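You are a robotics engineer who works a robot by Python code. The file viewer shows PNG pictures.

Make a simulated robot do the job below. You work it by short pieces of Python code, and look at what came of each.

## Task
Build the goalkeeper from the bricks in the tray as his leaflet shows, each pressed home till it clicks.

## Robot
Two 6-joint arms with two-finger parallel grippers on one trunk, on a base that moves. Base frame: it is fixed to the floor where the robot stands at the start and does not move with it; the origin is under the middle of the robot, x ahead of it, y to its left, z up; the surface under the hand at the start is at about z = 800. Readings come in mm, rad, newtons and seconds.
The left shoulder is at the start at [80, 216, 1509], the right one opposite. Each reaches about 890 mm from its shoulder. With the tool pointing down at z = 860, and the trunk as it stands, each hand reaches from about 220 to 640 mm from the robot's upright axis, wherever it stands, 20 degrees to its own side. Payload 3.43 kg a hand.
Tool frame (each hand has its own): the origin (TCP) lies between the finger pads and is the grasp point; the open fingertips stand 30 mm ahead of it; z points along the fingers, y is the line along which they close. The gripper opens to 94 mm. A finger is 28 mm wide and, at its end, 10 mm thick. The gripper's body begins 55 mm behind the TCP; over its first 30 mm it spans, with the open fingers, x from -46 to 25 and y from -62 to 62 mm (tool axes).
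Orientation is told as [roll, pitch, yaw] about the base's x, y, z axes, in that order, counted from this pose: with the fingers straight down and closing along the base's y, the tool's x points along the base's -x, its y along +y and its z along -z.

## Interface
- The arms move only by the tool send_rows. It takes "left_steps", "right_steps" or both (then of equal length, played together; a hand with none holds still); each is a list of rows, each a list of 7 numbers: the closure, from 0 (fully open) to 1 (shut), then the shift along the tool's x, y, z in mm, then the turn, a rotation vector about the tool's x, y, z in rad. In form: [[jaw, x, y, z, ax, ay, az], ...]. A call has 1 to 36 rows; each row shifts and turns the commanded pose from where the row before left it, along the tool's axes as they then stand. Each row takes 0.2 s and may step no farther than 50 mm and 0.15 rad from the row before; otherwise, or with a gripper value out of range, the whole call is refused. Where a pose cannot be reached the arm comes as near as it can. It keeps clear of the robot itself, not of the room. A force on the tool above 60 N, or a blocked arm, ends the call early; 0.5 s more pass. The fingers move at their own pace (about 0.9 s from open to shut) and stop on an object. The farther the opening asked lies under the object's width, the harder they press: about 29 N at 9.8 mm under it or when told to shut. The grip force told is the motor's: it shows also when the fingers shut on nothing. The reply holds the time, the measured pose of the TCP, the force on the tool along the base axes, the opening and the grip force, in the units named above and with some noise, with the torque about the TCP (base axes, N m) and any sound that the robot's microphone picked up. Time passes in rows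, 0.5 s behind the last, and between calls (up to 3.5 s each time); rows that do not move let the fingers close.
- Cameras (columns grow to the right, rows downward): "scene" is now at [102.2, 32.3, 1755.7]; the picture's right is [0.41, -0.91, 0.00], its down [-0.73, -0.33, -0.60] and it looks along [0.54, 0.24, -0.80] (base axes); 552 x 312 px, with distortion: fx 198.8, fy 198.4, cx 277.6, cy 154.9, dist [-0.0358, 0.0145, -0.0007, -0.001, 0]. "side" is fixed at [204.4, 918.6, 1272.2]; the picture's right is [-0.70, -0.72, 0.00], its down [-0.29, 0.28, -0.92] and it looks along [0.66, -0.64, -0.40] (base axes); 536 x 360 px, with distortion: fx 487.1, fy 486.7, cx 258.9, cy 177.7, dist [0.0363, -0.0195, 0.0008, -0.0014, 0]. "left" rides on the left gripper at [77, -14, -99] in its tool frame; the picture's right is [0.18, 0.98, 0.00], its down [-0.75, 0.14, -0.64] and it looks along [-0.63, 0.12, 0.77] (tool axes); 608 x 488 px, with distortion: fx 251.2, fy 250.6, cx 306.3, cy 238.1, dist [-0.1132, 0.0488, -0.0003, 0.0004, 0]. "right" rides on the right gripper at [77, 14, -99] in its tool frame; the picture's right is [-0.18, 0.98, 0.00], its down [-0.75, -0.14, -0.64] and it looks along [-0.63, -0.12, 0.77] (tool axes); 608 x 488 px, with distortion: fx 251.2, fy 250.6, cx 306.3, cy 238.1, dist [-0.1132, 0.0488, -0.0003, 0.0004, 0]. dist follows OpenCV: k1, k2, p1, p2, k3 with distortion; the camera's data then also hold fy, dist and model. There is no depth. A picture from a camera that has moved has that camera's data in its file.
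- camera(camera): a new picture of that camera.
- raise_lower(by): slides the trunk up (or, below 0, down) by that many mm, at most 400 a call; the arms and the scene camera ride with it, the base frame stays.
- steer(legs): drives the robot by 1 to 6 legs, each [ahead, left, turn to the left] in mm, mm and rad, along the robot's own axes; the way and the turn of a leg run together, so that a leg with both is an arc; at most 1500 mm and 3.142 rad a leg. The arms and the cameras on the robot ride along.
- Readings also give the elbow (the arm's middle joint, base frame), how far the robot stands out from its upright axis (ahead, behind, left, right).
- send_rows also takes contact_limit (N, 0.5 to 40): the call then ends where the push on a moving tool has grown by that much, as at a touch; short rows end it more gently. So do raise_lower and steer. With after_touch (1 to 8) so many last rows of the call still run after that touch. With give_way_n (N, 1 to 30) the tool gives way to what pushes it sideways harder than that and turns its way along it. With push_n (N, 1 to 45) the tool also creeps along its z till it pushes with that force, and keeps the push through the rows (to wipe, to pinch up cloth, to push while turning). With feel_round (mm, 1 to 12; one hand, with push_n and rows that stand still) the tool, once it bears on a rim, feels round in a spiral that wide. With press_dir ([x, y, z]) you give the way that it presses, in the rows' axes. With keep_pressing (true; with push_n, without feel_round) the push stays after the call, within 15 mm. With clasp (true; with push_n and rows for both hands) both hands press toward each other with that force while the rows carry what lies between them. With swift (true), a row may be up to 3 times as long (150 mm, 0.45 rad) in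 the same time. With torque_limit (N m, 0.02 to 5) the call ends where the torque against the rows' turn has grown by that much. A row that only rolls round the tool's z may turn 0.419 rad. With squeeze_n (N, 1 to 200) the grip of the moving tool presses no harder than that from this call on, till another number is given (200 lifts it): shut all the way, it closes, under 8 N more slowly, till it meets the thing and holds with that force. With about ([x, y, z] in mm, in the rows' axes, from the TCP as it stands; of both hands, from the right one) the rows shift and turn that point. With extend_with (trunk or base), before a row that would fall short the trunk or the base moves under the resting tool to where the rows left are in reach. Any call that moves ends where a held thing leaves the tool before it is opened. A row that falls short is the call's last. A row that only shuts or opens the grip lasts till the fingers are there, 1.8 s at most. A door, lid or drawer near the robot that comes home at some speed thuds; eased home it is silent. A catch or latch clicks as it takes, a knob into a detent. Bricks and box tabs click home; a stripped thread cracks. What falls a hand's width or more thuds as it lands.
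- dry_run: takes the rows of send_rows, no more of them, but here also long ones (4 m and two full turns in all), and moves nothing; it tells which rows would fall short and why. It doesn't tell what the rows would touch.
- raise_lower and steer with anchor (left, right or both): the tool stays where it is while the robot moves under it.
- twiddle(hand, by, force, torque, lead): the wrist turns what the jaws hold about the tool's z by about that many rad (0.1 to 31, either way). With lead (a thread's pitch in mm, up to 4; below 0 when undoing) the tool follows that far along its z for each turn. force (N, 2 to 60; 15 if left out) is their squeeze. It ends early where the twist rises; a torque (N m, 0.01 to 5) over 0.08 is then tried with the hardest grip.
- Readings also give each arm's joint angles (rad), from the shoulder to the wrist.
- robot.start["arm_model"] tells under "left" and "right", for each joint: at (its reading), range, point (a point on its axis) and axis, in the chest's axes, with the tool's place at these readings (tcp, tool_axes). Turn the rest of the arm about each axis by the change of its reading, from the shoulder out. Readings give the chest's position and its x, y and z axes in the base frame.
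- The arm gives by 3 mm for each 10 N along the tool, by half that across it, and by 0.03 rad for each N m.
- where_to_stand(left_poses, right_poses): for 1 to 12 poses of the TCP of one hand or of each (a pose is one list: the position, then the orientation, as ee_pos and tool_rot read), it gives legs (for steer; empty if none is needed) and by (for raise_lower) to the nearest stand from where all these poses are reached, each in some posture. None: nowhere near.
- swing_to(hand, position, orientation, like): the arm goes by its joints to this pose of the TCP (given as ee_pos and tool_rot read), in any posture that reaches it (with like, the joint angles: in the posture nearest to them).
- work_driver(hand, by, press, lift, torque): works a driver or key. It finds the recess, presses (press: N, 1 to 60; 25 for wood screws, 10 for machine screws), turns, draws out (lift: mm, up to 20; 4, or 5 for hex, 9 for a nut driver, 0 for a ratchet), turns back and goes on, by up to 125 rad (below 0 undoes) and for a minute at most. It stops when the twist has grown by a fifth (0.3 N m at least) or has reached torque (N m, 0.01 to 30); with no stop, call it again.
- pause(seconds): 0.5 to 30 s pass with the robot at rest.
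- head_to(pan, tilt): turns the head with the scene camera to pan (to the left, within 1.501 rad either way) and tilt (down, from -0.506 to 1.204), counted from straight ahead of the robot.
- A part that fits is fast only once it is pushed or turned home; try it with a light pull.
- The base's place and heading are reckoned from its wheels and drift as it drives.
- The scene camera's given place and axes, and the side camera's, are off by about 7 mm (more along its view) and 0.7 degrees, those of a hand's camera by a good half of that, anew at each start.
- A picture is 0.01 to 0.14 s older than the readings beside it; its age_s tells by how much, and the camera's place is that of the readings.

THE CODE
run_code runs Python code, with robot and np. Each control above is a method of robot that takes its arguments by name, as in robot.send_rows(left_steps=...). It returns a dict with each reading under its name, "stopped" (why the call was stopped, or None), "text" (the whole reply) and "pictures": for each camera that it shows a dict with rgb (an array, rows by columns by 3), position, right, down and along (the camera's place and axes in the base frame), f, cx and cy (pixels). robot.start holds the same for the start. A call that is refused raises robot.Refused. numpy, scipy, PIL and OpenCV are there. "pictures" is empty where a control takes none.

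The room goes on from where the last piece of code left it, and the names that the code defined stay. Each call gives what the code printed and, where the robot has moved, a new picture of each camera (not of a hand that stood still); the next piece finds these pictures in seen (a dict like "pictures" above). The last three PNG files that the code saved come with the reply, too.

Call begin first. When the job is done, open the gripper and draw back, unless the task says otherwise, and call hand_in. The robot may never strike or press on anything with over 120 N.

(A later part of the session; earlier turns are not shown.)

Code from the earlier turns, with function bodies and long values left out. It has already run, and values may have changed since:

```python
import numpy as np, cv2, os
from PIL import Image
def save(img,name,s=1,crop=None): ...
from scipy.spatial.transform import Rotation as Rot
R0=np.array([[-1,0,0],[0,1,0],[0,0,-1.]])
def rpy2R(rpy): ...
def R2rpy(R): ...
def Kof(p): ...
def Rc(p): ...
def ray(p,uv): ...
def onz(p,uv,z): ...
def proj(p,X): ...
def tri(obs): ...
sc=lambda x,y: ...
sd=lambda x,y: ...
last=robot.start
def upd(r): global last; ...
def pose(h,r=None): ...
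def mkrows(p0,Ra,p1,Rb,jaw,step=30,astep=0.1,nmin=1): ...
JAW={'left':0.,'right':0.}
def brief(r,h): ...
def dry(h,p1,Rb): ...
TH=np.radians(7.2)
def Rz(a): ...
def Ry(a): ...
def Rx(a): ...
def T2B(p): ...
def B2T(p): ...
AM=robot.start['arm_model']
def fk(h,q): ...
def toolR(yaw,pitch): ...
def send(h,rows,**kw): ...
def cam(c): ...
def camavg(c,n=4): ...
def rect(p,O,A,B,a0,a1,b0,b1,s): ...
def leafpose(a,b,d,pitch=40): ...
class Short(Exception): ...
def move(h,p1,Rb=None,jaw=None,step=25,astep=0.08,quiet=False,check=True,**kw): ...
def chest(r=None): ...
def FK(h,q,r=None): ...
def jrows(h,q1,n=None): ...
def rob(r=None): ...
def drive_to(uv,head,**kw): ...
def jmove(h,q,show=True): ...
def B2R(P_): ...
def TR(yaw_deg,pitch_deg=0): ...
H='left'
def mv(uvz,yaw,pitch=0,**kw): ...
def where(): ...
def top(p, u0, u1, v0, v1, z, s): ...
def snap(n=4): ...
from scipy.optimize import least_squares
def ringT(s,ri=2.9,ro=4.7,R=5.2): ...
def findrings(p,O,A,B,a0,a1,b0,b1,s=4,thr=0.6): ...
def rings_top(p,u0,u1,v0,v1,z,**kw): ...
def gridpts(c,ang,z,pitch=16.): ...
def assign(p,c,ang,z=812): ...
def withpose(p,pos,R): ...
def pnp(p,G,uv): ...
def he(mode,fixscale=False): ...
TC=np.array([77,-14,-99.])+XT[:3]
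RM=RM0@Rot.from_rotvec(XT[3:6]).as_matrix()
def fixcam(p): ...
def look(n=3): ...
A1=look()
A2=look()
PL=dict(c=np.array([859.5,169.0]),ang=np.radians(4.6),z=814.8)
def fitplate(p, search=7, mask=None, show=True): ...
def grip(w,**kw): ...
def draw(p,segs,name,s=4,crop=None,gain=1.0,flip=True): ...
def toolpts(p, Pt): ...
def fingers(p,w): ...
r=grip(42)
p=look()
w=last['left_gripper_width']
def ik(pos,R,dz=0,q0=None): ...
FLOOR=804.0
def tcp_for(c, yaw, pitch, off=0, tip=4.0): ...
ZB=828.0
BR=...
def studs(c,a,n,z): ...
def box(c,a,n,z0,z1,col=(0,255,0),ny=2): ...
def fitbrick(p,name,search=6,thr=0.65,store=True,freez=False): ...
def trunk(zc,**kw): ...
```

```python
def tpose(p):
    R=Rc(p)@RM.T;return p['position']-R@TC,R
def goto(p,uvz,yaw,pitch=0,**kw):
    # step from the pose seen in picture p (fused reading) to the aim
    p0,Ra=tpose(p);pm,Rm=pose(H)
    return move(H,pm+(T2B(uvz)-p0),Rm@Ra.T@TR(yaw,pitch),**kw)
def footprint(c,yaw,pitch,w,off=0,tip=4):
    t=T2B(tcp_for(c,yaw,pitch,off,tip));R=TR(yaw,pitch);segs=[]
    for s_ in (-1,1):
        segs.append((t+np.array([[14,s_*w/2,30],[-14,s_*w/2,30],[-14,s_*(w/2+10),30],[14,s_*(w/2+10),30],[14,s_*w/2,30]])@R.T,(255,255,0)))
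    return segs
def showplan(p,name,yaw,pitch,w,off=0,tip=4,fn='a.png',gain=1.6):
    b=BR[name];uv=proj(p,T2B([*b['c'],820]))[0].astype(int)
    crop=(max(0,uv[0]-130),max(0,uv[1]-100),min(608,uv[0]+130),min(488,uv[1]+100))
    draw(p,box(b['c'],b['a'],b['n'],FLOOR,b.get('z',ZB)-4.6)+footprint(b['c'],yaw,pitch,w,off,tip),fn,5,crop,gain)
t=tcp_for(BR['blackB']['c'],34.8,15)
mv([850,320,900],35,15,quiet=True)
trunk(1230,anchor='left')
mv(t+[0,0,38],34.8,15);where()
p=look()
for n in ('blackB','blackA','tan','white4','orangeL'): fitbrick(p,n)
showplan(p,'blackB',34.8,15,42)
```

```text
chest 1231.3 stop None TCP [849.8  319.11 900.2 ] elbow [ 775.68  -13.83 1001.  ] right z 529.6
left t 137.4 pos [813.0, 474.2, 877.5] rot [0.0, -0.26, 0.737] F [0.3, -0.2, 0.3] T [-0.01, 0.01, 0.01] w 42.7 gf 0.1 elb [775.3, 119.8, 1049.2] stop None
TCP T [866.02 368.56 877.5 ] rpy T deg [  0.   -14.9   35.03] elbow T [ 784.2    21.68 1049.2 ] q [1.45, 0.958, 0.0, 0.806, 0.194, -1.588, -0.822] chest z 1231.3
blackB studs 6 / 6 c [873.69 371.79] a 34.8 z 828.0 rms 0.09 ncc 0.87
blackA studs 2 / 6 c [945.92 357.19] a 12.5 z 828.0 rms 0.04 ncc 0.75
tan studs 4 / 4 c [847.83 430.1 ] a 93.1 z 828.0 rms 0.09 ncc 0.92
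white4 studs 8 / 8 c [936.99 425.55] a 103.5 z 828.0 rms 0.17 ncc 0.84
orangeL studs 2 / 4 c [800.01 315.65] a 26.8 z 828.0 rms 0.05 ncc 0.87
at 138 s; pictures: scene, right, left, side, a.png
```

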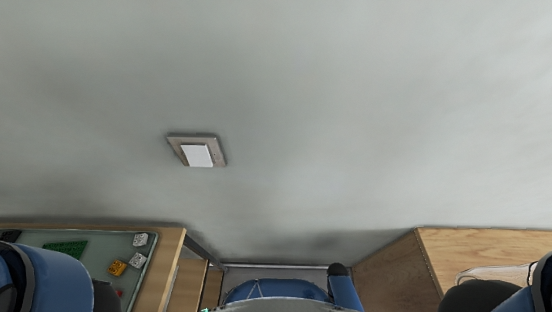

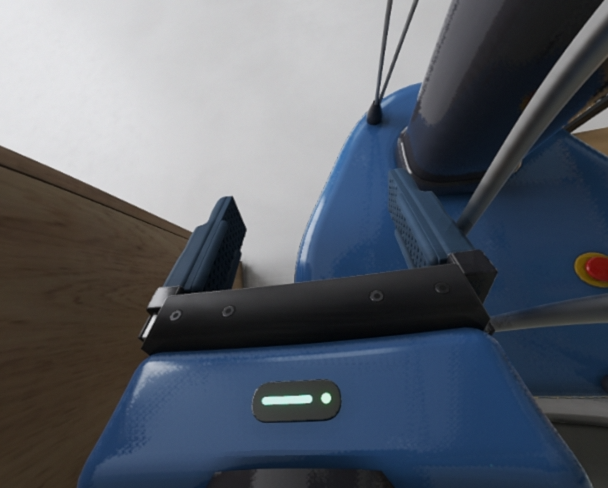

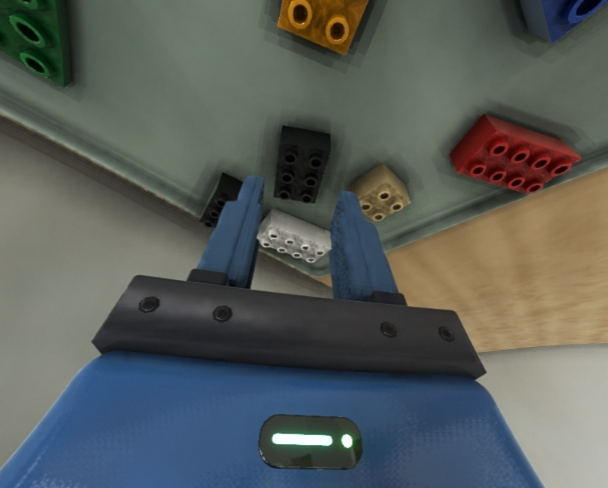

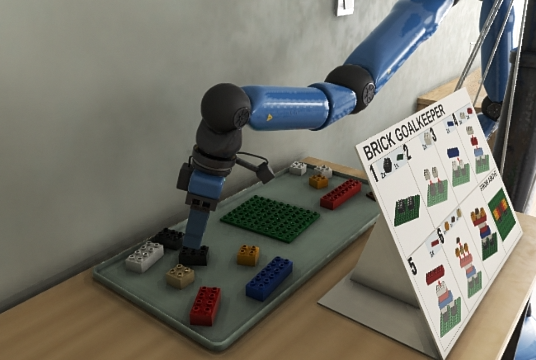

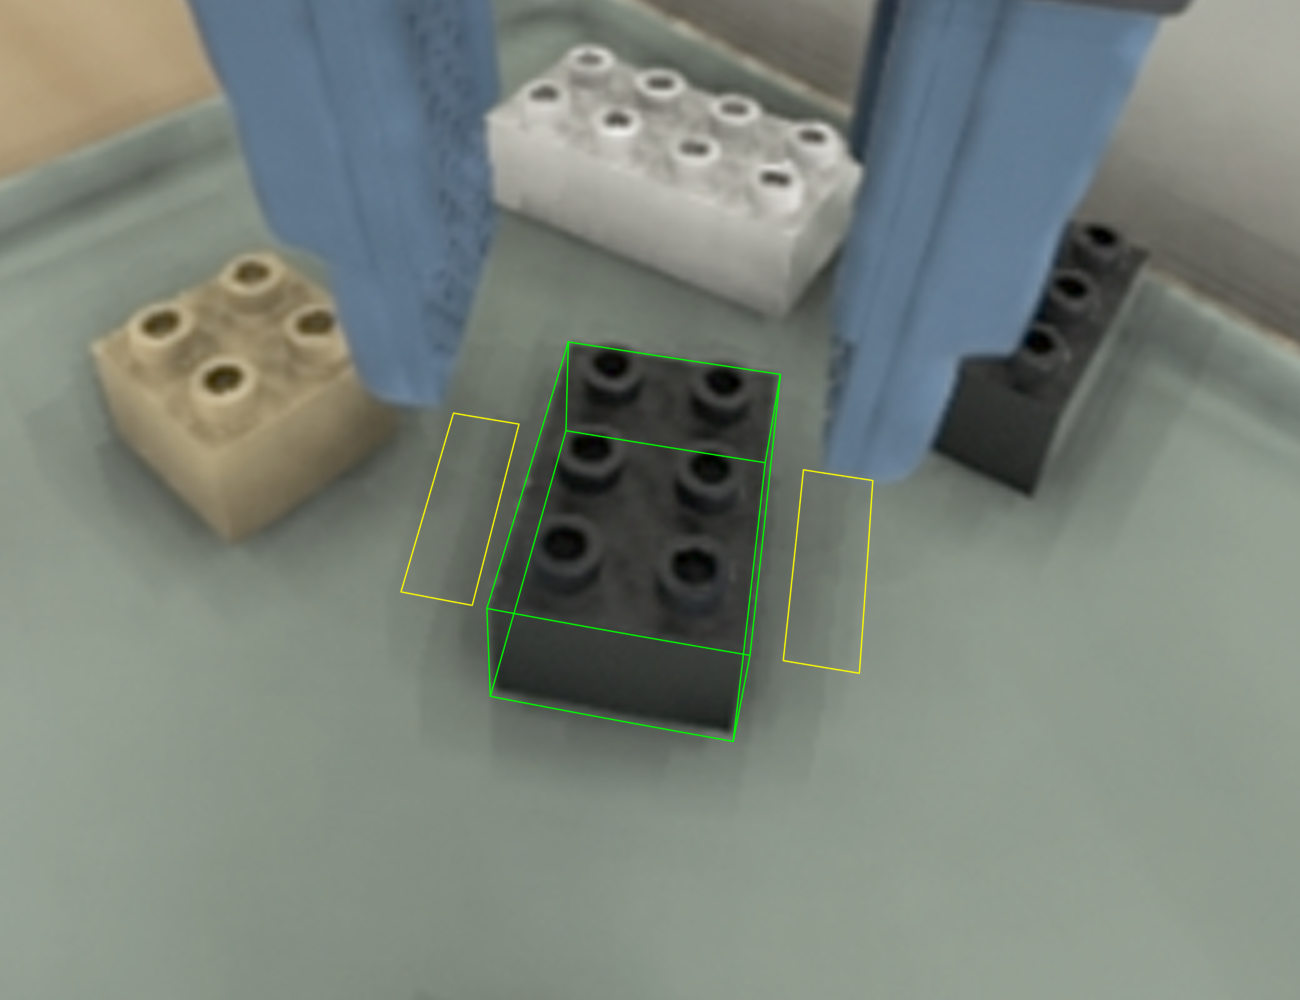

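```python
def rel(d,jaw=None,step=10,**kw):
    # shift by d (table axes), keeping the orientation
    p0,R=pose(H);j=JAW[H] if jaw is None else jaw
    return send(H,mkrows(p0,R,p0+T2B(d),R,j,step),**kw)
def descend_and_grip(p,name,yaw,pitch,off=0,tip=4):
    t=tcp_for(BR[name]['c'],yaw,pitch,off,tip)
    z0=B2T(tpose(p)[0])[2]
    goto(p,[t[0],t[1],z0],yaw,pitch,quiet=True)
    r=rel([0,0,t[2]-z0],contact_limit=6);brief(r,H)
    if r['stopped']: raise Short(r['stopped'])
    print('aim',t,'at',B2T(pose(H)[0]))
    r=send(H,[[1.0,0,0,0,0,0,0]]);brief(r,H)
    return r
descend_and_grip(p,'blackB',34.8,15,tip=5)
p=look();fitbrick(p,'blackB')
r=rel([0,0,40]);brief(r,H)
```

```text
left t 140.4 pos [815.7, 470.6, 839.5] rot [-0.005, -0.266, 0.73] F [0.3, -1.4, -1.6] T [-0.02, -0.03, -0.01] w 42.7 gf 0.0 elb [778.5, 114.0, 1047.8] stop None
aim [867.31 367.36 841.6 ] at [868.25 364.65 839.5 ]
left t 141.1 pos [816.0, 470.4, 841.7] rot [-0.005, -0.266, 0.728] F [0.1, 0.7, 0.9] T [0.02, 0.02, 0.0] w 30.8 gf 28.9 elb [775.3, 117.9, 1045.7] stop None
blackB studs 6 / 6 c [875.97 369.95] a 34.2 z 828.0 rms 0.18 ncc 0.81
left t 142.9 pos [817.6, 470.4, 881.9] rot [-0.005, -0.266, 0.728] F [-0.4, 0.4, -0.3] T [-0.02, -0.02, 0.0] w 30.8 gf 29.2 elb [776.1, 117.6, 1049.5] stop None
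at 143 s; pictures: scene, left, side
```

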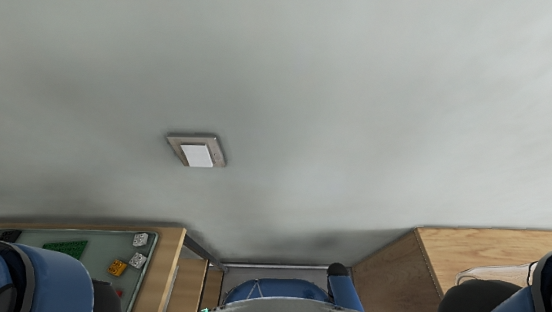

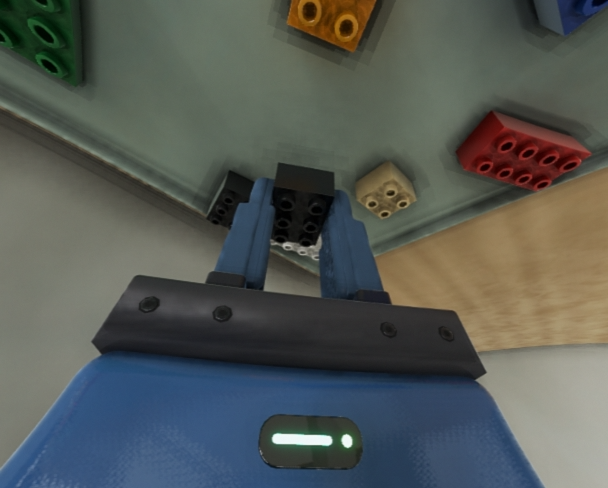

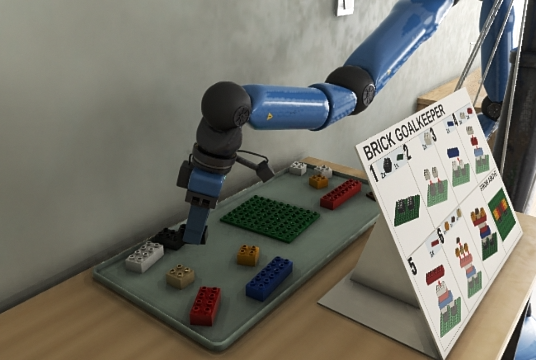

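```python
def setdown(name,c,yaw,pitch,off=0,tip=5,hover=35,wopen=42,a=None):
    t=tcp_for(c,yaw,pitch,off,tip)
    mv(t+[0,0,hover],yaw,pitch,quiet=True)
    upd(robot.pause(seconds=0.5))
    z=B2T(pose(H)[0])[2]
    rel([0,0,t[2]+7-z],step=12)
    r=rel([0,0,-12],step=1.0,contact_limit=3);brief(r,H)
    print('expected',t,'at',B2T(pose(H)[0]))
    if not r['stopped']: raise Short('no touch')
    r=grip(wopen);brief(r,H)
    BR[name]['c']=np.array(c,float);BR[name]['a']=yaw if a is None else a
    rel([0,0,hover])
setdown('blackB',(880,288),90,15)
t=tcp_for(BR['blackB']['c'],90,0,0,6.5)
mv(t+[0,0,30],90,0);where()
p=look();fitbrick(p,'blackB');fitplate(p)
showplan(p,'blackB',BR['blackB']['a'],0,42,tip=6.5)
```

```text
left t 149.9 pos [836.0, 390.0, 840.9] rot [-0.002, -0.262, 1.692] F [-0.9, 0.3, 0.6] T [0.03, -0.02, -0.01] w 30.8 gf 29.0 elb [810.3, 30.5, 950.0] stop stopped in row 10 (left hand): the force on the tool changed by as much as was asked; the commanded pose now lies on the row's line, as far along as the tool got
expected [880.   280.24 841.6 ] at [878.29 282.15 840.9 ]
left t 150.6 pos [836.6, 389.6, 838.9] rot [-0.002, -0.262, 1.692] F [0.8, 0.1, 1.3] T [0.0, 0.02, 0.02] w 41.7 gf 0.1 elb [810.3, 30.5, 950.0] stop None
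left t 153.2 pos [837.3, 396.3, 870.5] rot [0.006, 0.0, 1.699] F [-0.1, 0.0, 0.3] T [0.0, -0.01, -0.02] w 41.7 gf 0.0 elb [807.3, 83.2, 1005.0] stop None
TCP T [880.37 288.23 870.5 ] rpy T deg [ 0.34  0.   90.15] elbow T [ 811.36  -18.64 1005.  ] q [1.342, 0.798, 0.0, 1.117, -0.007, -1.916, 0.227] chest z 1231.3
blackB studs 5 / 6 c [879.03 290.23] a 89.4 z 828.0 rms 0.1 ncc 0.73
plate n 27 c [859.9  169.78] ang 4.61 z 814.59 rms 0.09
at 154 s; pictures: scene, left, side, a.png
```

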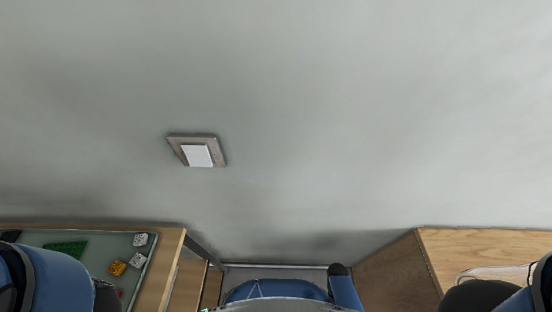

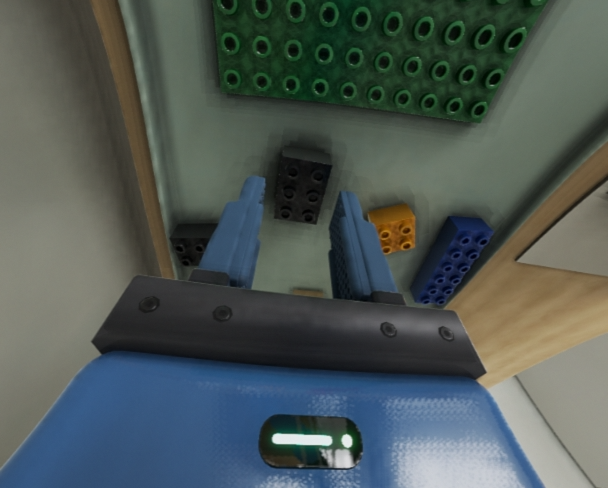

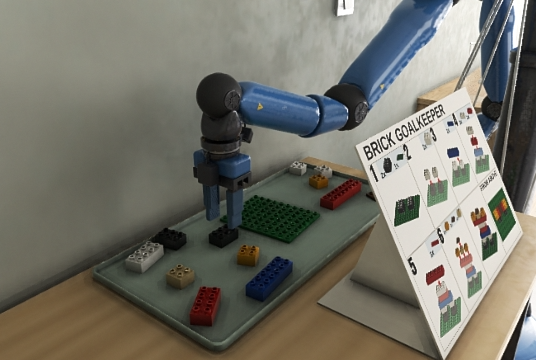

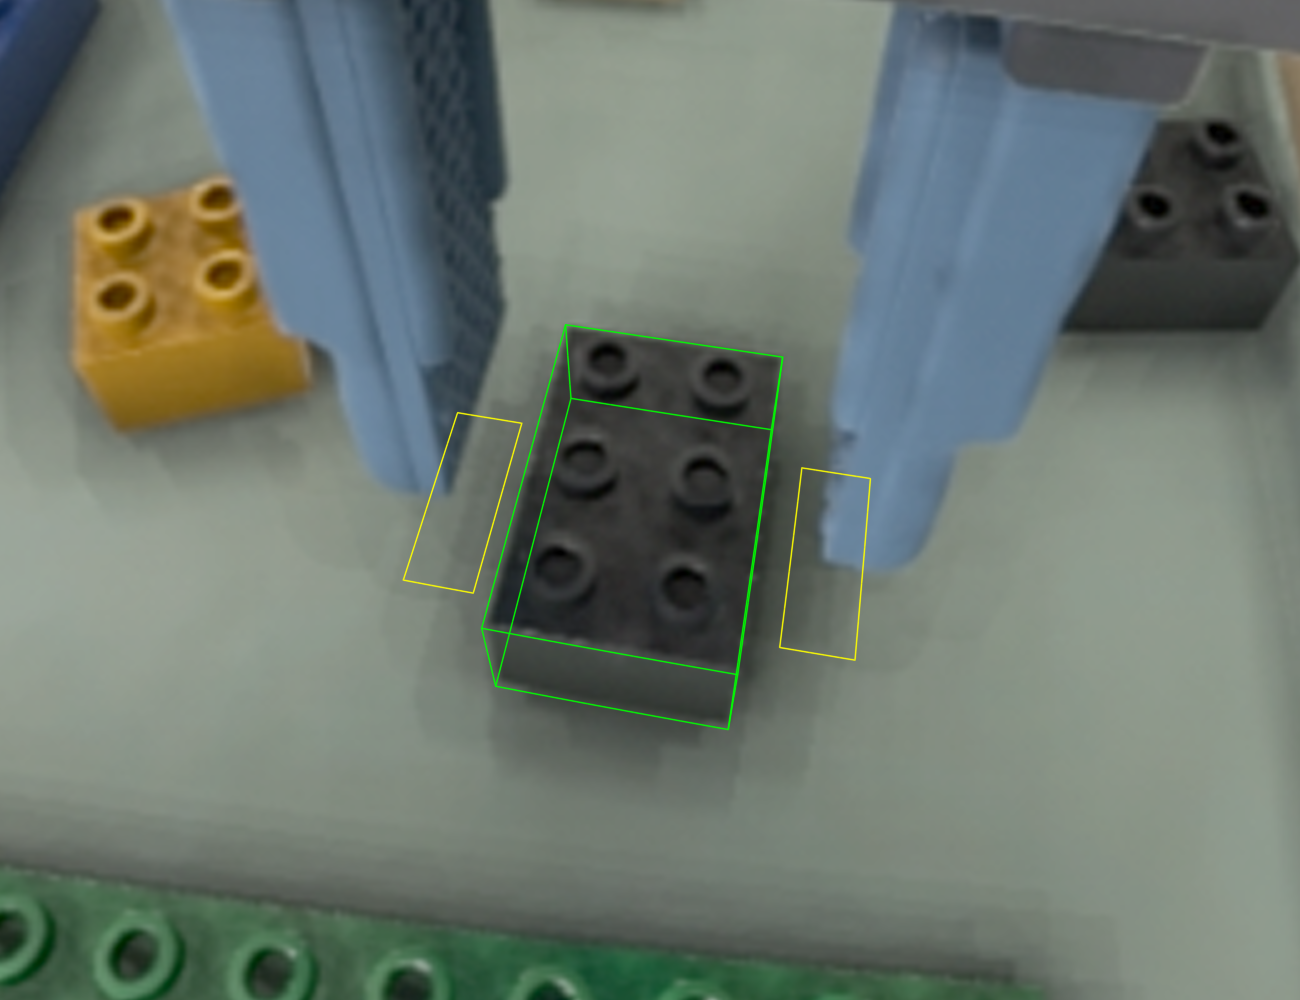

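```python
def platecam(p,mask=None,search=5,show=False):
    # camera pose from the plate's studs, the plate being taken as fixed at PL
    x,idx,uv=fitplate(p,search,mask,show)
    G=gridpts(PL['c'],PL['ang'],PL['z'])[idx]
    def f(y): return np.r_[(proj(withpose(p,p['position']+y[:3],Rot.from_rotvec(y[3:]).as_matrix()@Rc(p)),G)-uv).ravel(),y[3:]*0.15/0.003]
    s=least_squares(f,np.zeros(6),loss='soft_l1',f_scale=0.3,x_scale=[1,1,1,.01,.01,.01])
    q=withpose(p,p['position']+s.x[:3],Rot.from_rotvec(s.x[3:]).as_matrix()@Rc(p));q['n']=len(idx);q['rms']=np.sqrt(np.mean(s.fun**2));return q
def showpose(p,tag=''):
    o,R=tpose(p);print(tag,'tool',B2T(o),'rpy',np.degrees(R2rpy(Rz(-TH)@R)),p.get('n'),round(p.get('rms',0),2))
def stepto(p,o1,R1,**kw):
    # relative step, from the tool pose of picture p to (o1,R1) (base frame)
    o,R=tpose(p);return send(H,mkrows(o,R,np.array(o1,float),R1,JAW[H],kw.pop('step',15),0.06),**kw)
def pick(name,pitch=0,off=0,tip=6.5,flip=0,dyaw=0,thr=0.6,stages=(17,0)):
    for i,hh in enumerate(stages):
        p=look();x=fitbrick(p,name,search=4,thr=thr)
        yaw=BR[name]['a']+flip+dyaw;t=tcp_for(BR[name]['c'],yaw,pitch,off,tip)
        o=B2T(tpose(p)[0]);print('  err',t[:2]-o[:2],'h',round(o[2]-t[2],1))
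        stepto(p,T2B([t[0],t[1],o[2]]),TR(yaw,pitch))
        r=rel([0,0,t[2]+hh-o[2]],step=6,contact_limit=6)
        if r['stopped']: brief(r,H);raise Short(r['stopped'])
    p=look();fitbrick(p,name,search=4,thr=thr);o=B2T(tpose(p)[0])
    t=tcp_for(BR[name]['c'],yaw,pitch,off,tip);print('  final err',t-o)
    if np.linalg.norm(t-o)>0.9: stepto(p,T2B(t),TR(yaw,pitch))
    r=send(H,[[1.0,0,0,0,0,0,0]]);brief(r,H)
    p=look(5);fitbrick(p,name,search=4,thr=thr);showpose(p)
    return p
def inhand(p,name):
    b=BR[name];o,R=tpose(p)
    c=T2B([*b['c'],b.get('z',ZB)]);Rb=Rz(TH+np.radians(b['a']))
    return R.T@(c-o),R.T@Rb
p=pick('blackB')
hc,hR=inhand(p,'blackB');print(hc,hR)
q=platecam(p);showpose(q);fitbrick(q,'blackB',thr=0.6);hc,hR=inhand(q,'blackB');print(hc,hR)
PG=q
r=rel([0,0,40]);brief(r,H)
```

```text
blackB studs 6 / 6 c [879.59 291.04] a 89.4 z 828.0 rms 0.2 ncc 0.76
  err [-1.54  3.56] h 30.9
blackB studs 6 / 6 c [877.8  290.81] a 89.5 z 828.0 rms 0.19 ncc 0.77
  err [ 0.34 -0.42] h 16.6
blackB studs 6 / 6 c [879.45 290.43] a 89.4 z 828.0 rms 0.09 ncc 0.79
  final err [ 0.04  0.45 -0.63]
left t 159.5 pos [836.2, 397.7, 841.9] rot [-0.003, 0.001, 1.683] F [0.1, 0.5, -0.1] T [0.01, 0.01, 0.02] w 30.2 gf 28.9 elb [806.3, 83.6, 999.3] stop None
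blackB studs 6 / 6 c [879.77 290.81] a 88.6 z 828.0 rms 0.2 ncc 0.74
 tool [879.49 289.77 842.  ] rpy [-0.08 -0.02 89.23] None 0
[-1.04 -0.25 14.  ] [[-1.   -0.01 -0.  ]
 [-0.01  1.   -0.  ]
 [ 0.   -0.   -1.  ]]
 tool [879.48 289.63 841.15] rpy [-0.   -0.04 89.23] 20 0.06
blackB studs 6 / 6 c [879.82 290.08] a 88.6 z 828.0 rms 0.13 ncc 0.74
[-0.45 -0.33 13.15] [[-1.   -0.01 -0.  ]
 [-0.01  1.   -0.  ]
 [ 0.   -0.   -1.  ]]
left t 161.3 pos [835.6, 398.6, 880.3] rot [-0.003, 0.0, 1.683] F [-0.3, 0.0, -0.3] T [0.03, 0.03, 0.0] w 30.2 gf 28.8 elb [806.9, 88.2, 1005.0] stop None
at 161 s; pictures: scene, left, side
```

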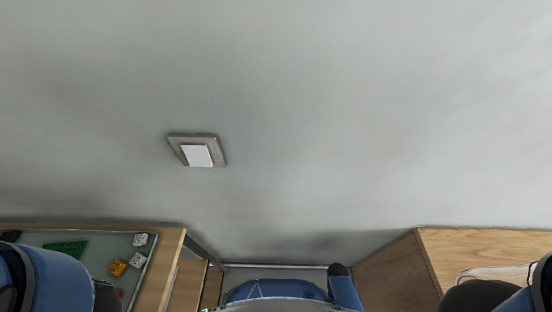

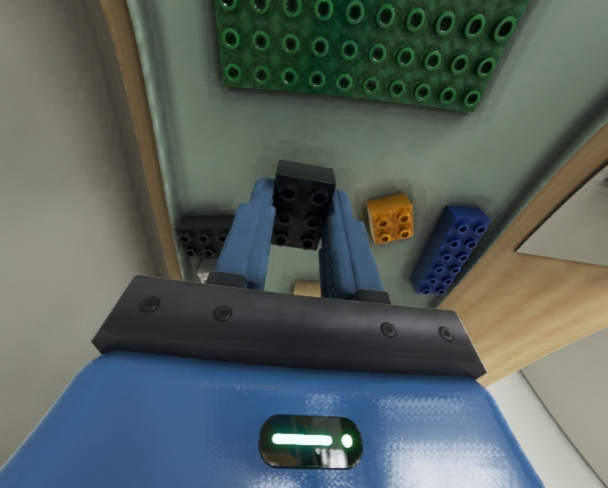

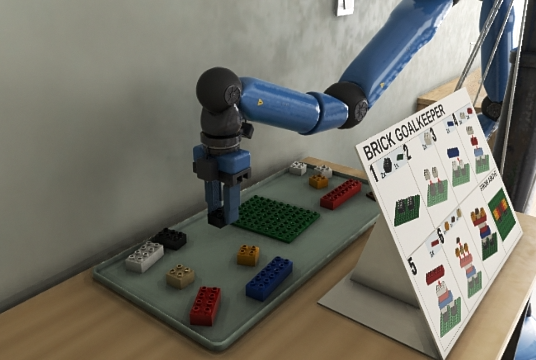

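```python
def green_ok(p,d):
    im=cv2.blur(p['rgb'].astype(np.float32),(7,7));c=im[np.round(d[:,4]).astype(int),np.round(d[:,3]).astype(int)]
    return (c[:,1]>1.35*c[:,0])&(c[:,1]>1.25*c[:,2])
def fitplate(p,search=7,mask=None,show=True):
    c=PL['c']
    d=rings_top(p,c[0]-100,c[0]+100,c[1]-85,c[1]+85,PL['z'])
    d=d[d[:,5]>0.82];d=d[green_ok(p,d)];G=gridpts(c,PL['ang'],PL['z']);best=None
    keep=np.ones(80,bool) if mask is None else mask
    for du in np.arange(-search,search+.1,1):
        for dv in np.arange(-search,search+.1,1):
            D=np.linalg.norm(d[:,None,:2]-(G+T2B([du,dv,0]))[None,:,:2],axis=2);D[:,~keep]=99
            s_=np.minimum(D.min(1),3).sum()
            if best is None or s_<best[0]: best=(s_,D,du,dv)
    D=best[1];ok=D.min(1)<2.5;idx=D.argmin(1)[ok];uv=d[ok,3:5]
    if len(idx)<6: raise Short('plate not seen')
    def f(x): return (proj(p,gridpts(x[:2],x[2],x[3])[idx])-uv).ravel()
    s=least_squares(f,[c[0]+best[2],c[1]+best[3],PL['ang'],PL['z']],loss='soft_l1',f_scale=0.3)
    if show: print('plate n',len(idx),'c',s.x[:2],'ang',round(np.degrees(s.x[2]),2),'z',round(s.x[3],2),'rms',round(np.sqrt(np.mean(s.fun**2)),2))
    return s.x,idx,uv
def PR(): return Rz(TH+PL['ang'])
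def PT(x,y,z=0): return T2B([*PL['c'],PL['z']])+PR()@np.array([x,y,z],float)
def toP(X): return (np.array(X)-PT(0,0,0))@PR()
HELD={}
def held_pose(q):
    o,R=tpose(q);return o+R@HELD['c'],R@HELD['R']
def held_err(q,x,y,z,a):
    c,Rb=held_pose(q);e=toP(c)-[x,y,z];rv=np.degrees(Rot.from_matrix(PR().T@Rb@Rz(np.radians(a)).T).as_rotvec())
    return e,rv
def tool_for(x,y,z,a):
    R=PR()@Rz(np.radians(a))@HELD['R'].T
    return PT(x,y,z)-R@HELD['c'],R
def align(x,y,z,a,tol=0.3,n=5):
    for i in range(n):
        q=platecam(look());e,rv=held_err(q,x,y,z,a);print('  err',e,'rot',rv,'n',q['n'],round(q['rms'],2))
        if np.abs(e[:2]).max()<tol and abs(e[2])<1 and np.abs(rv).max()<0.35: break
        if i<n-1: stepto(q,*tool_for(x,y,z,a))
    return q
def heldbox(q,n,h=19.2,col=(255,255,0)):
    c,Rb=held_pose(q);g=np.array([(-1,-1),(1,-1),(1,1),(-1,1),(-1,-1)])*[n*8-.1,15.9]
    f=lambda z:c+np.c_[g,np.full(5,z)]@Rb.T
    return [(f(-4.6),col),(f(-4.6-h),col)]
HELD.update(c=hc,R=hR,name='blackB')
o,R=tool_for(32,-8,45,90)
move(H,o+[0,45,0],R,quiet=True)
trunk(1360,anchor='left')
move(H,o,R,quiet=True);where()
q=align(32,-8,34,90)
draw(q,heldbox(q,3),'a.png',6,(190,60,420,280),1.6)
```

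```text
Traceback (most recent call last):
  File "code34", line 45, in <module>
    move(H,o+[0,45,0],R,quiet=True)
    ~~~~^^^^^^^^^^^^^^^^^^^^^^^^^^^
  File "code9", line 9, in move
    if 'every row is in reach' not in t: raise Short(t)
                                         ^^^^^^^^^^^^^^
Short: left hand would fall short: row 1, 2 (row 1: joint 5 at its end (1 is at the shoulder); short by 9.0 mm and 0.017 rad; the last pose is in reach with the trunk moved by 50.0 mm; with extend_with the robot looks for a place from which the rows are in reach)
at 161 s; pictures: scene, side
```

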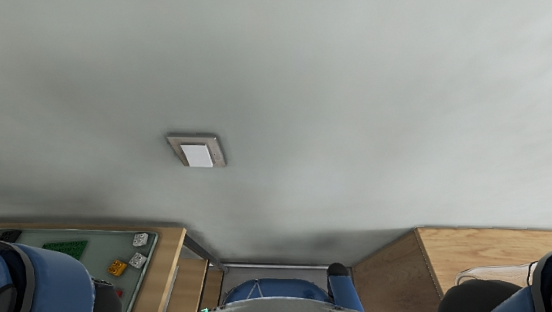

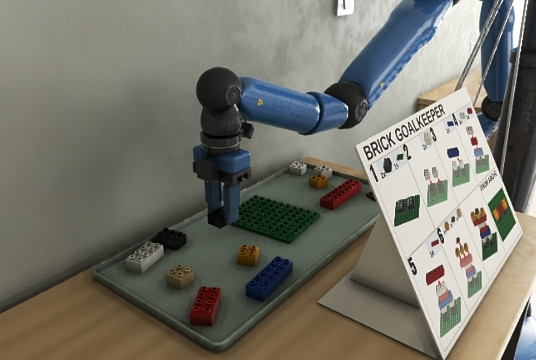

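```python
trunk(1350,anchor='left')
move(H,o,R,quiet=True);where()
q=align(32,-8,34,90)
draw(q,heldbox(q,3),'a.png',6,(190,60,420,280),1.6)
```

```text
chest 1350.4 stop None TCP [879.03 291.22 881.3 ] elbow [ 809.7   -18.23 1118.4 ] right z 648.1
TCP T [892.45 162.83 872.9 ] rpy T deg [-0.11  0.06 95.13] elbow T [ 797.57 -138.15 1025.4 ] q [1.264, 0.367, 0.0, 1.487, 0.002, -1.855, 0.394] chest z 1350.4
  err [-1.46 -1.18 10.69] rot [-0.09 -0.03 -0.09] n 44 0.09
  err [ 1.28 -0.33  0.46] rot [-0.08  0.03 -0.07] n 44 0.09
  err [-0.2   0.03 -0.4 ] rot [-0.12  0.03 -0.08] n 42 0.08
at 168 s; pictures: scene, right, left, side, a.png
```

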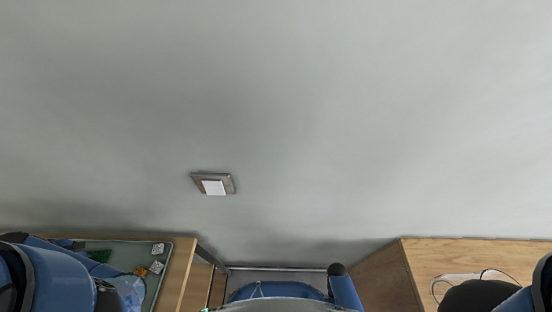

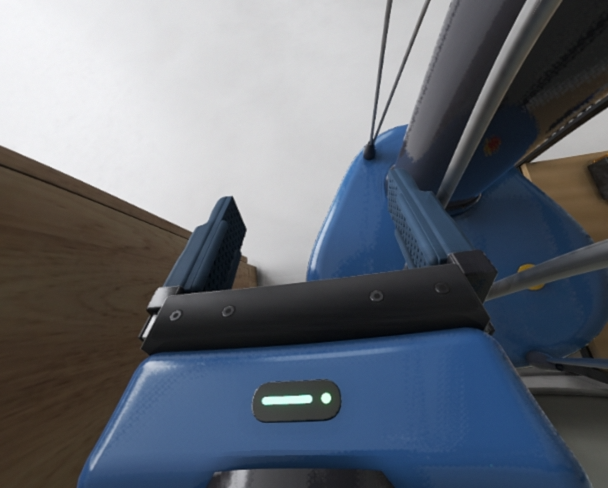

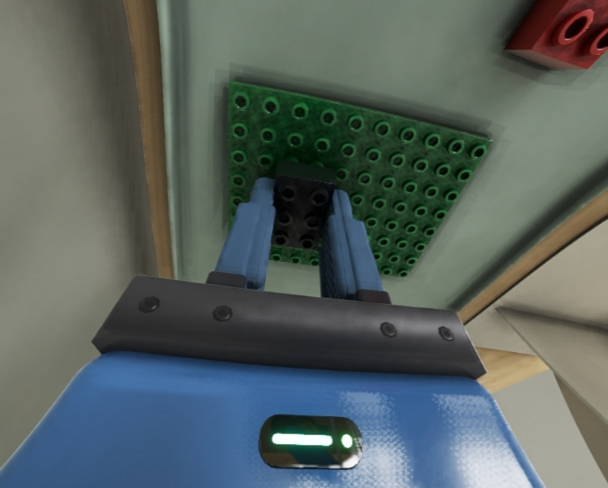

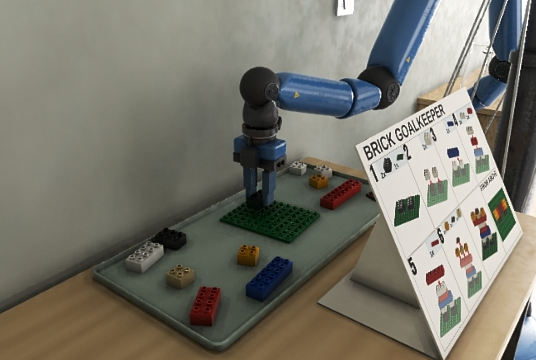

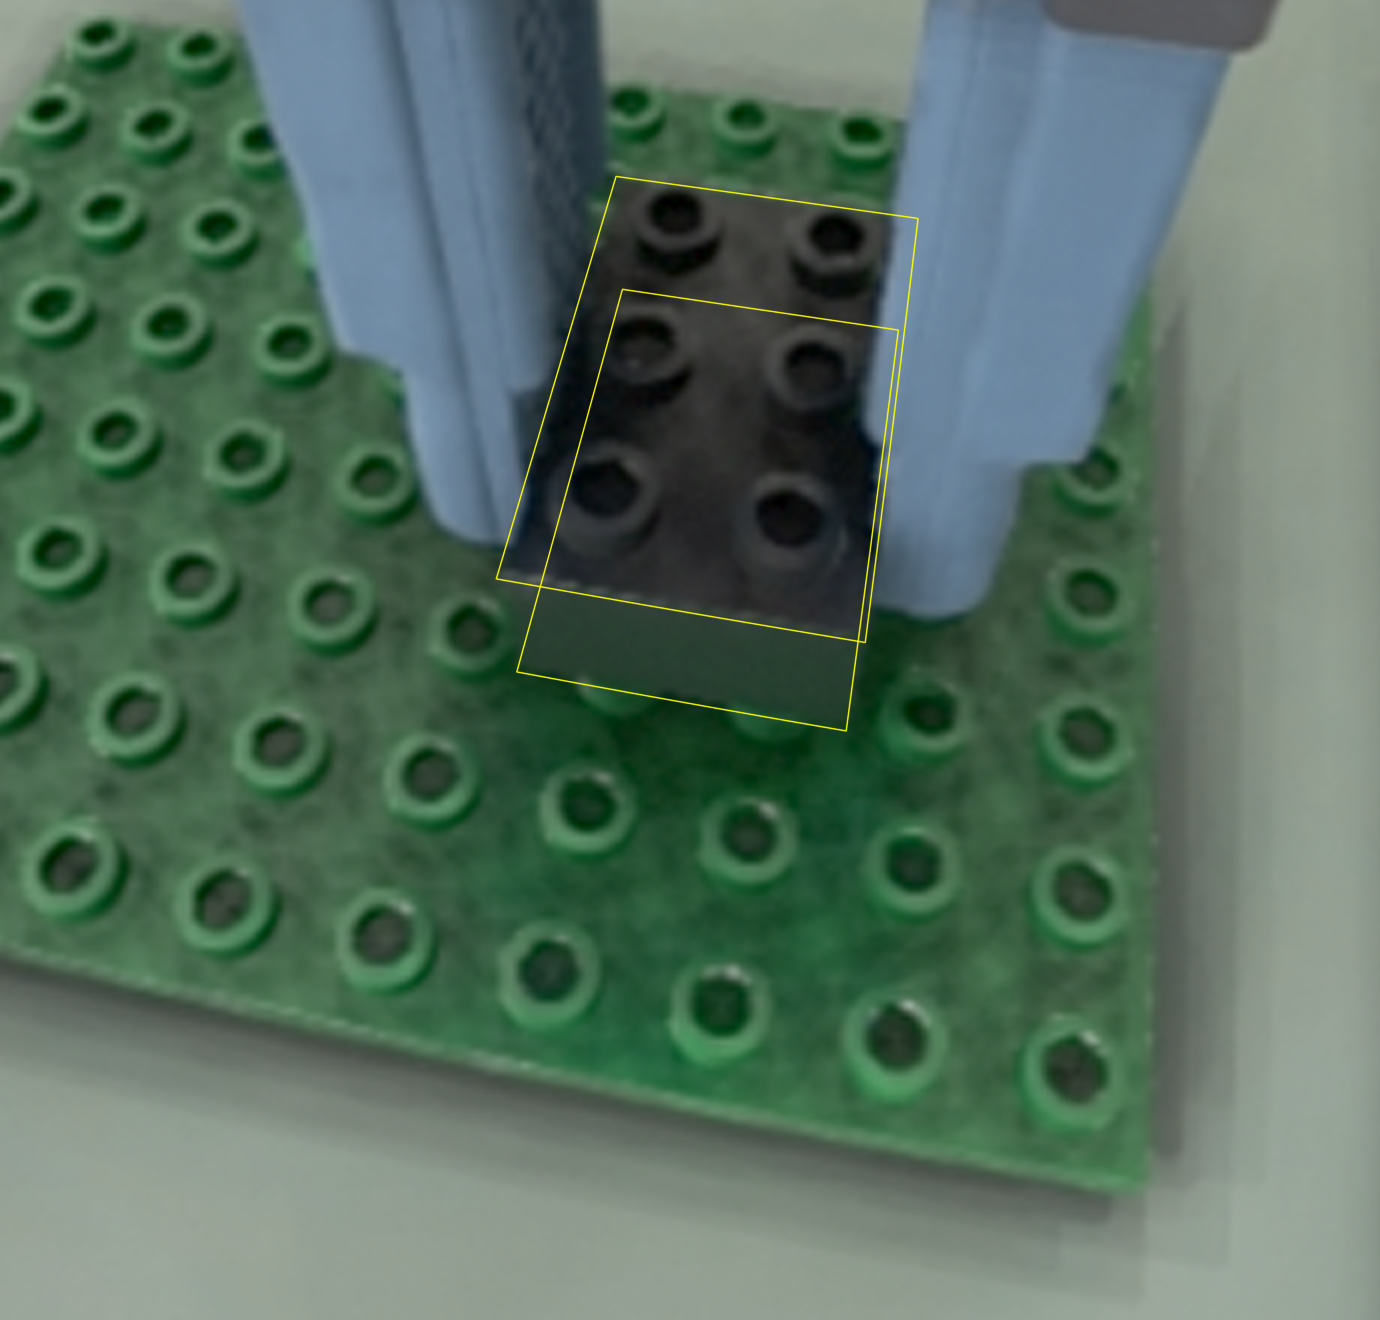

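```python
q=align(32,-8,26,90)
r=rel([0,0,-8],step=0.7,contact_limit=3);brief(r,H)
q=platecam(look());print(held_err(q,32,-8,19.2,90),last['left_ft_force'])
draw(q,heldbox(q,3),'a.png',6,(190,60,420,280),1.6)
```

```text
err [-0.17  0.04  7.67] rot [-0.09  0.03 -0.08] n 42 0.08
  err [-0.1   0.12 -0.15] rot [ 0.22 -0.05  0.21] n 44 0.08
left t 171.7 pos [865.7, 274.4, 850.3] rot [-0.001, -0.003, 1.79] F [0.3, 0.4, 0.9] T [-0.05, -0.03, -0.03] w 30.2 gf 29.2 elb [809.0, -38.7, 1022.8] stop stopped in row 7 (left hand): the force on the tool changed by as much as was asked; the commanded pose now lies on the row's line, as far along as the tool got
(array([-0.06, -0.03,  3.16]), array([ 0.18, -0.04,  0.08])) [0.1, 0.8, 0.9]
at 172 s; pictures: scene, left, side, a.png
```

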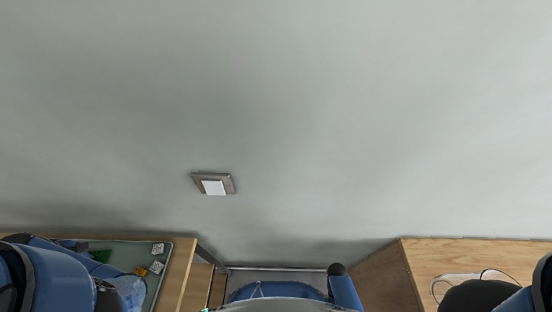

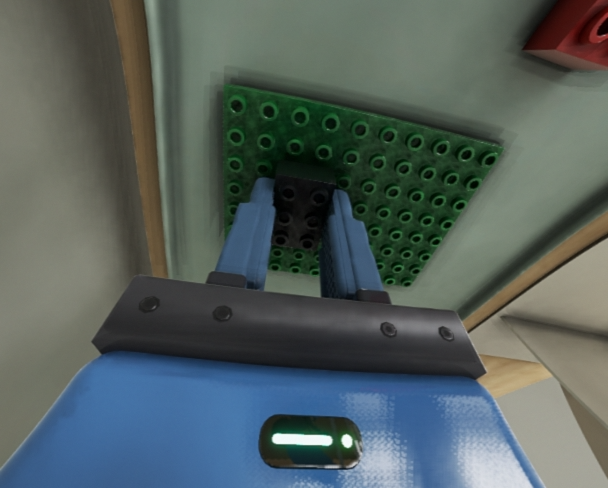

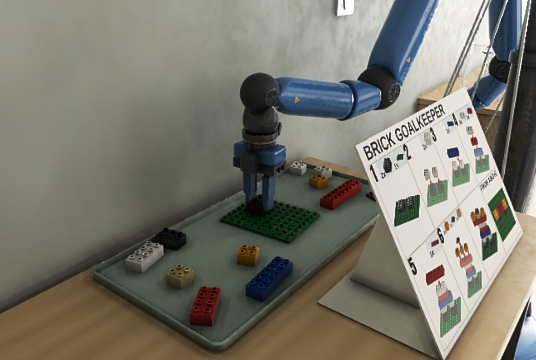

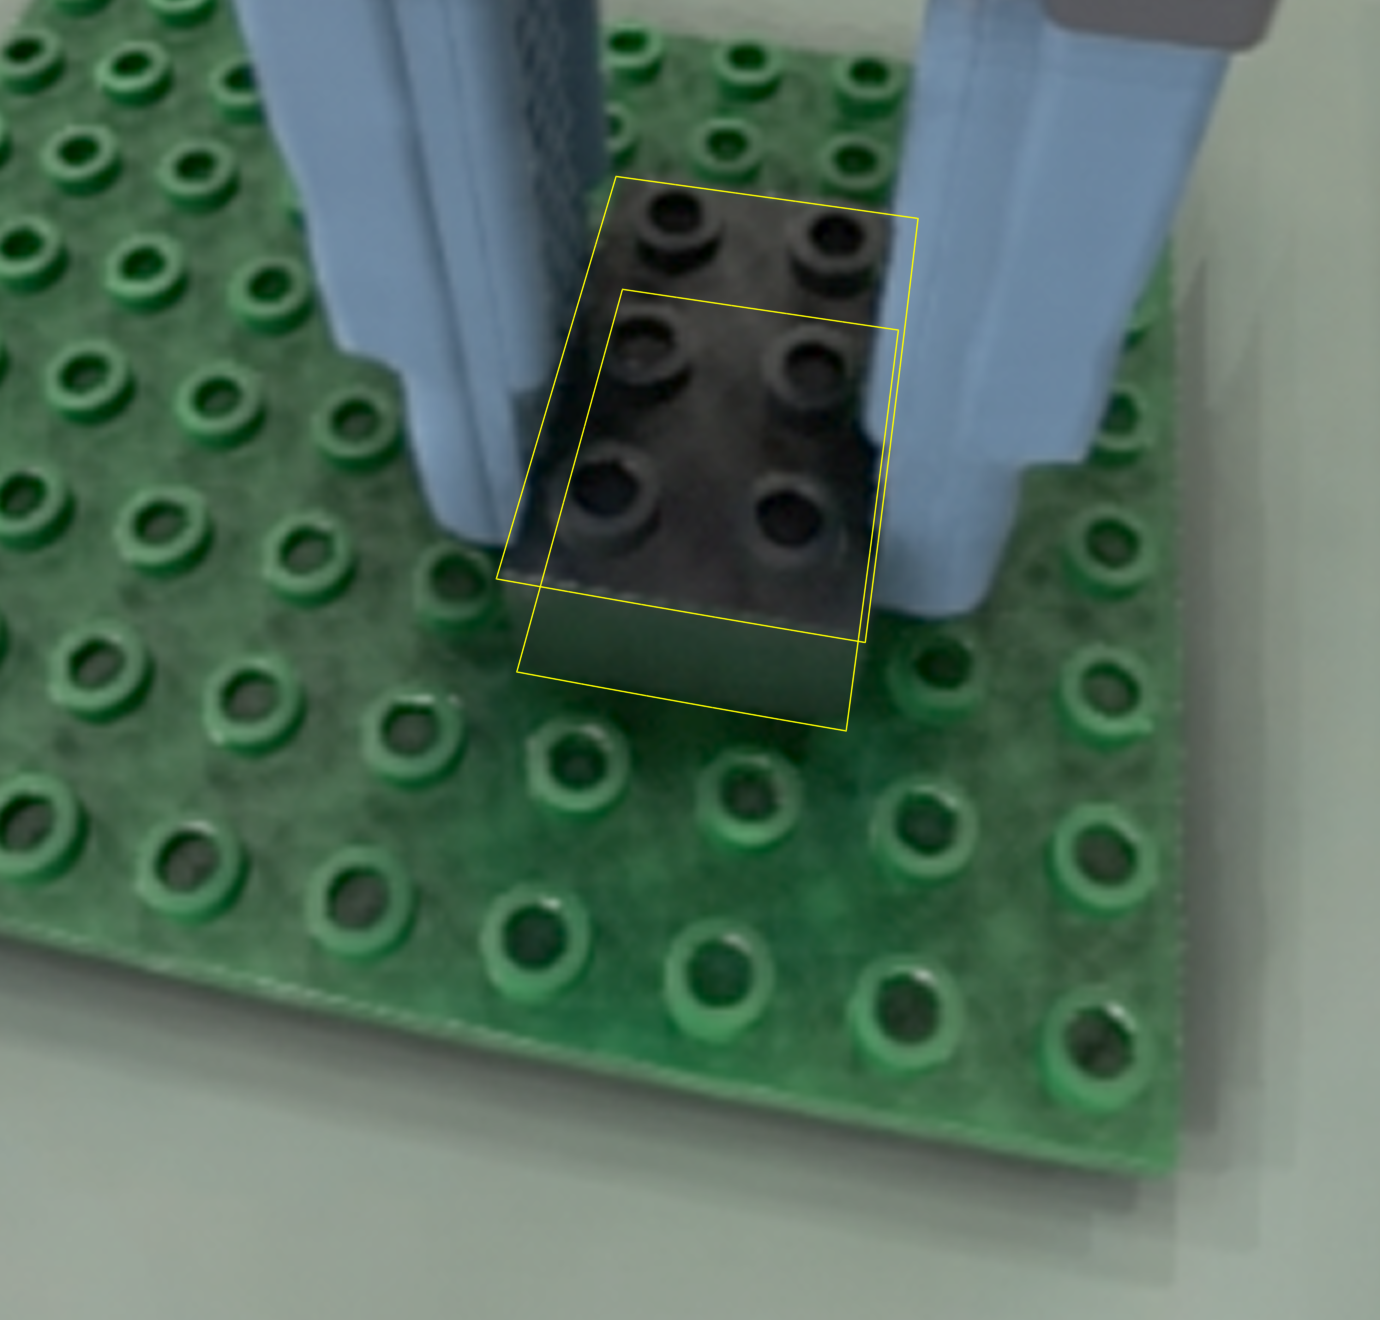

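```python
def press(f,n=10,**kw):
    r=upd(robot.send_rows(left_steps=[[JAW[H],0,0,0,0,0,0]]*n,push_n=f,**kw));brief(r,H);return r
r=press(18);print(r['text'])
q=platecam(look());print(held_err(q,32,-8,19.2,90),last['left_ft_force'])
draw(q,heldbox(q,3),'a.png',6,(190,60,420,280),1.6)
```

```text
left t 174.4 pos [864.5, 273.7, 846.8] rot [-0.004, -0.007, 1.787] F [-0.2, -1.5, 17.2] T [-0.15, 0.04, -0.03] w 30.2 gf 28.7 elb [809.2, -36.6, 1025.5] stop None
t: 174.4
left_ee_pos: [864.5, 273.7, 846.8]
left_tool_rot: [-0.004, -0.007, 1.787]
left_ft_force: [-0.2, -1.5, 17.2]
left_mean force: [-0.53, -1.29, 14.01]
left_torque: [-0.15, 0.04, -0.03]
left_gripper_width: 30.2
left_finger_force: 28.7
left_joint angles: [1.26, 0.363, 0.0, 1.408, 0.0, -1.766, 0.401]
left_elbow: [809.2, -36.6, 1025.5]
right_ee_pos: [802.2, -633.0, 646.1]
right_tool_rot: [0.0, 0.95, 0.127]
right_ft_force: [-0.6, 1.0, -1.2]
right_mean force: [-0.22, -0.04, -0.18]
right_torque: [-0.03, -0.01, 0.01]
right_gripper_width: 94.2
right_finger_force: 0.0
right_joint angles: [0.01, -0.346, 0.0, 1.234, -0.009, -1.838, -0.005]
right_elbow: [746.4, -637.2, 995.8]
left joints allow a turn about the tool's z of: [3.316, -2.618]
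trunk travel left (down, up): [-681.0, 159.0]
robot x, y, heading: [728.1, -421.6, 0.126]
stands out: [305.0, 361.0, 721.0, 334.0]
chest position: [725.7, -424.9, 1349.5]
chest axes: [[0.9918, 0.1276, 0.0007], [-0.1276, 0.9918, 0.0023], [-0.0004, -0.0023, 1.0]]
head pan, tilt: [0.0, 0.901]
(array([-0.02, -0.09, -0.06]), array([ 0.34, -0.04,  0.06])) [-0.6, -2.3, 17.2]
at 175 s; pictures: scene, left, side, a.png
```

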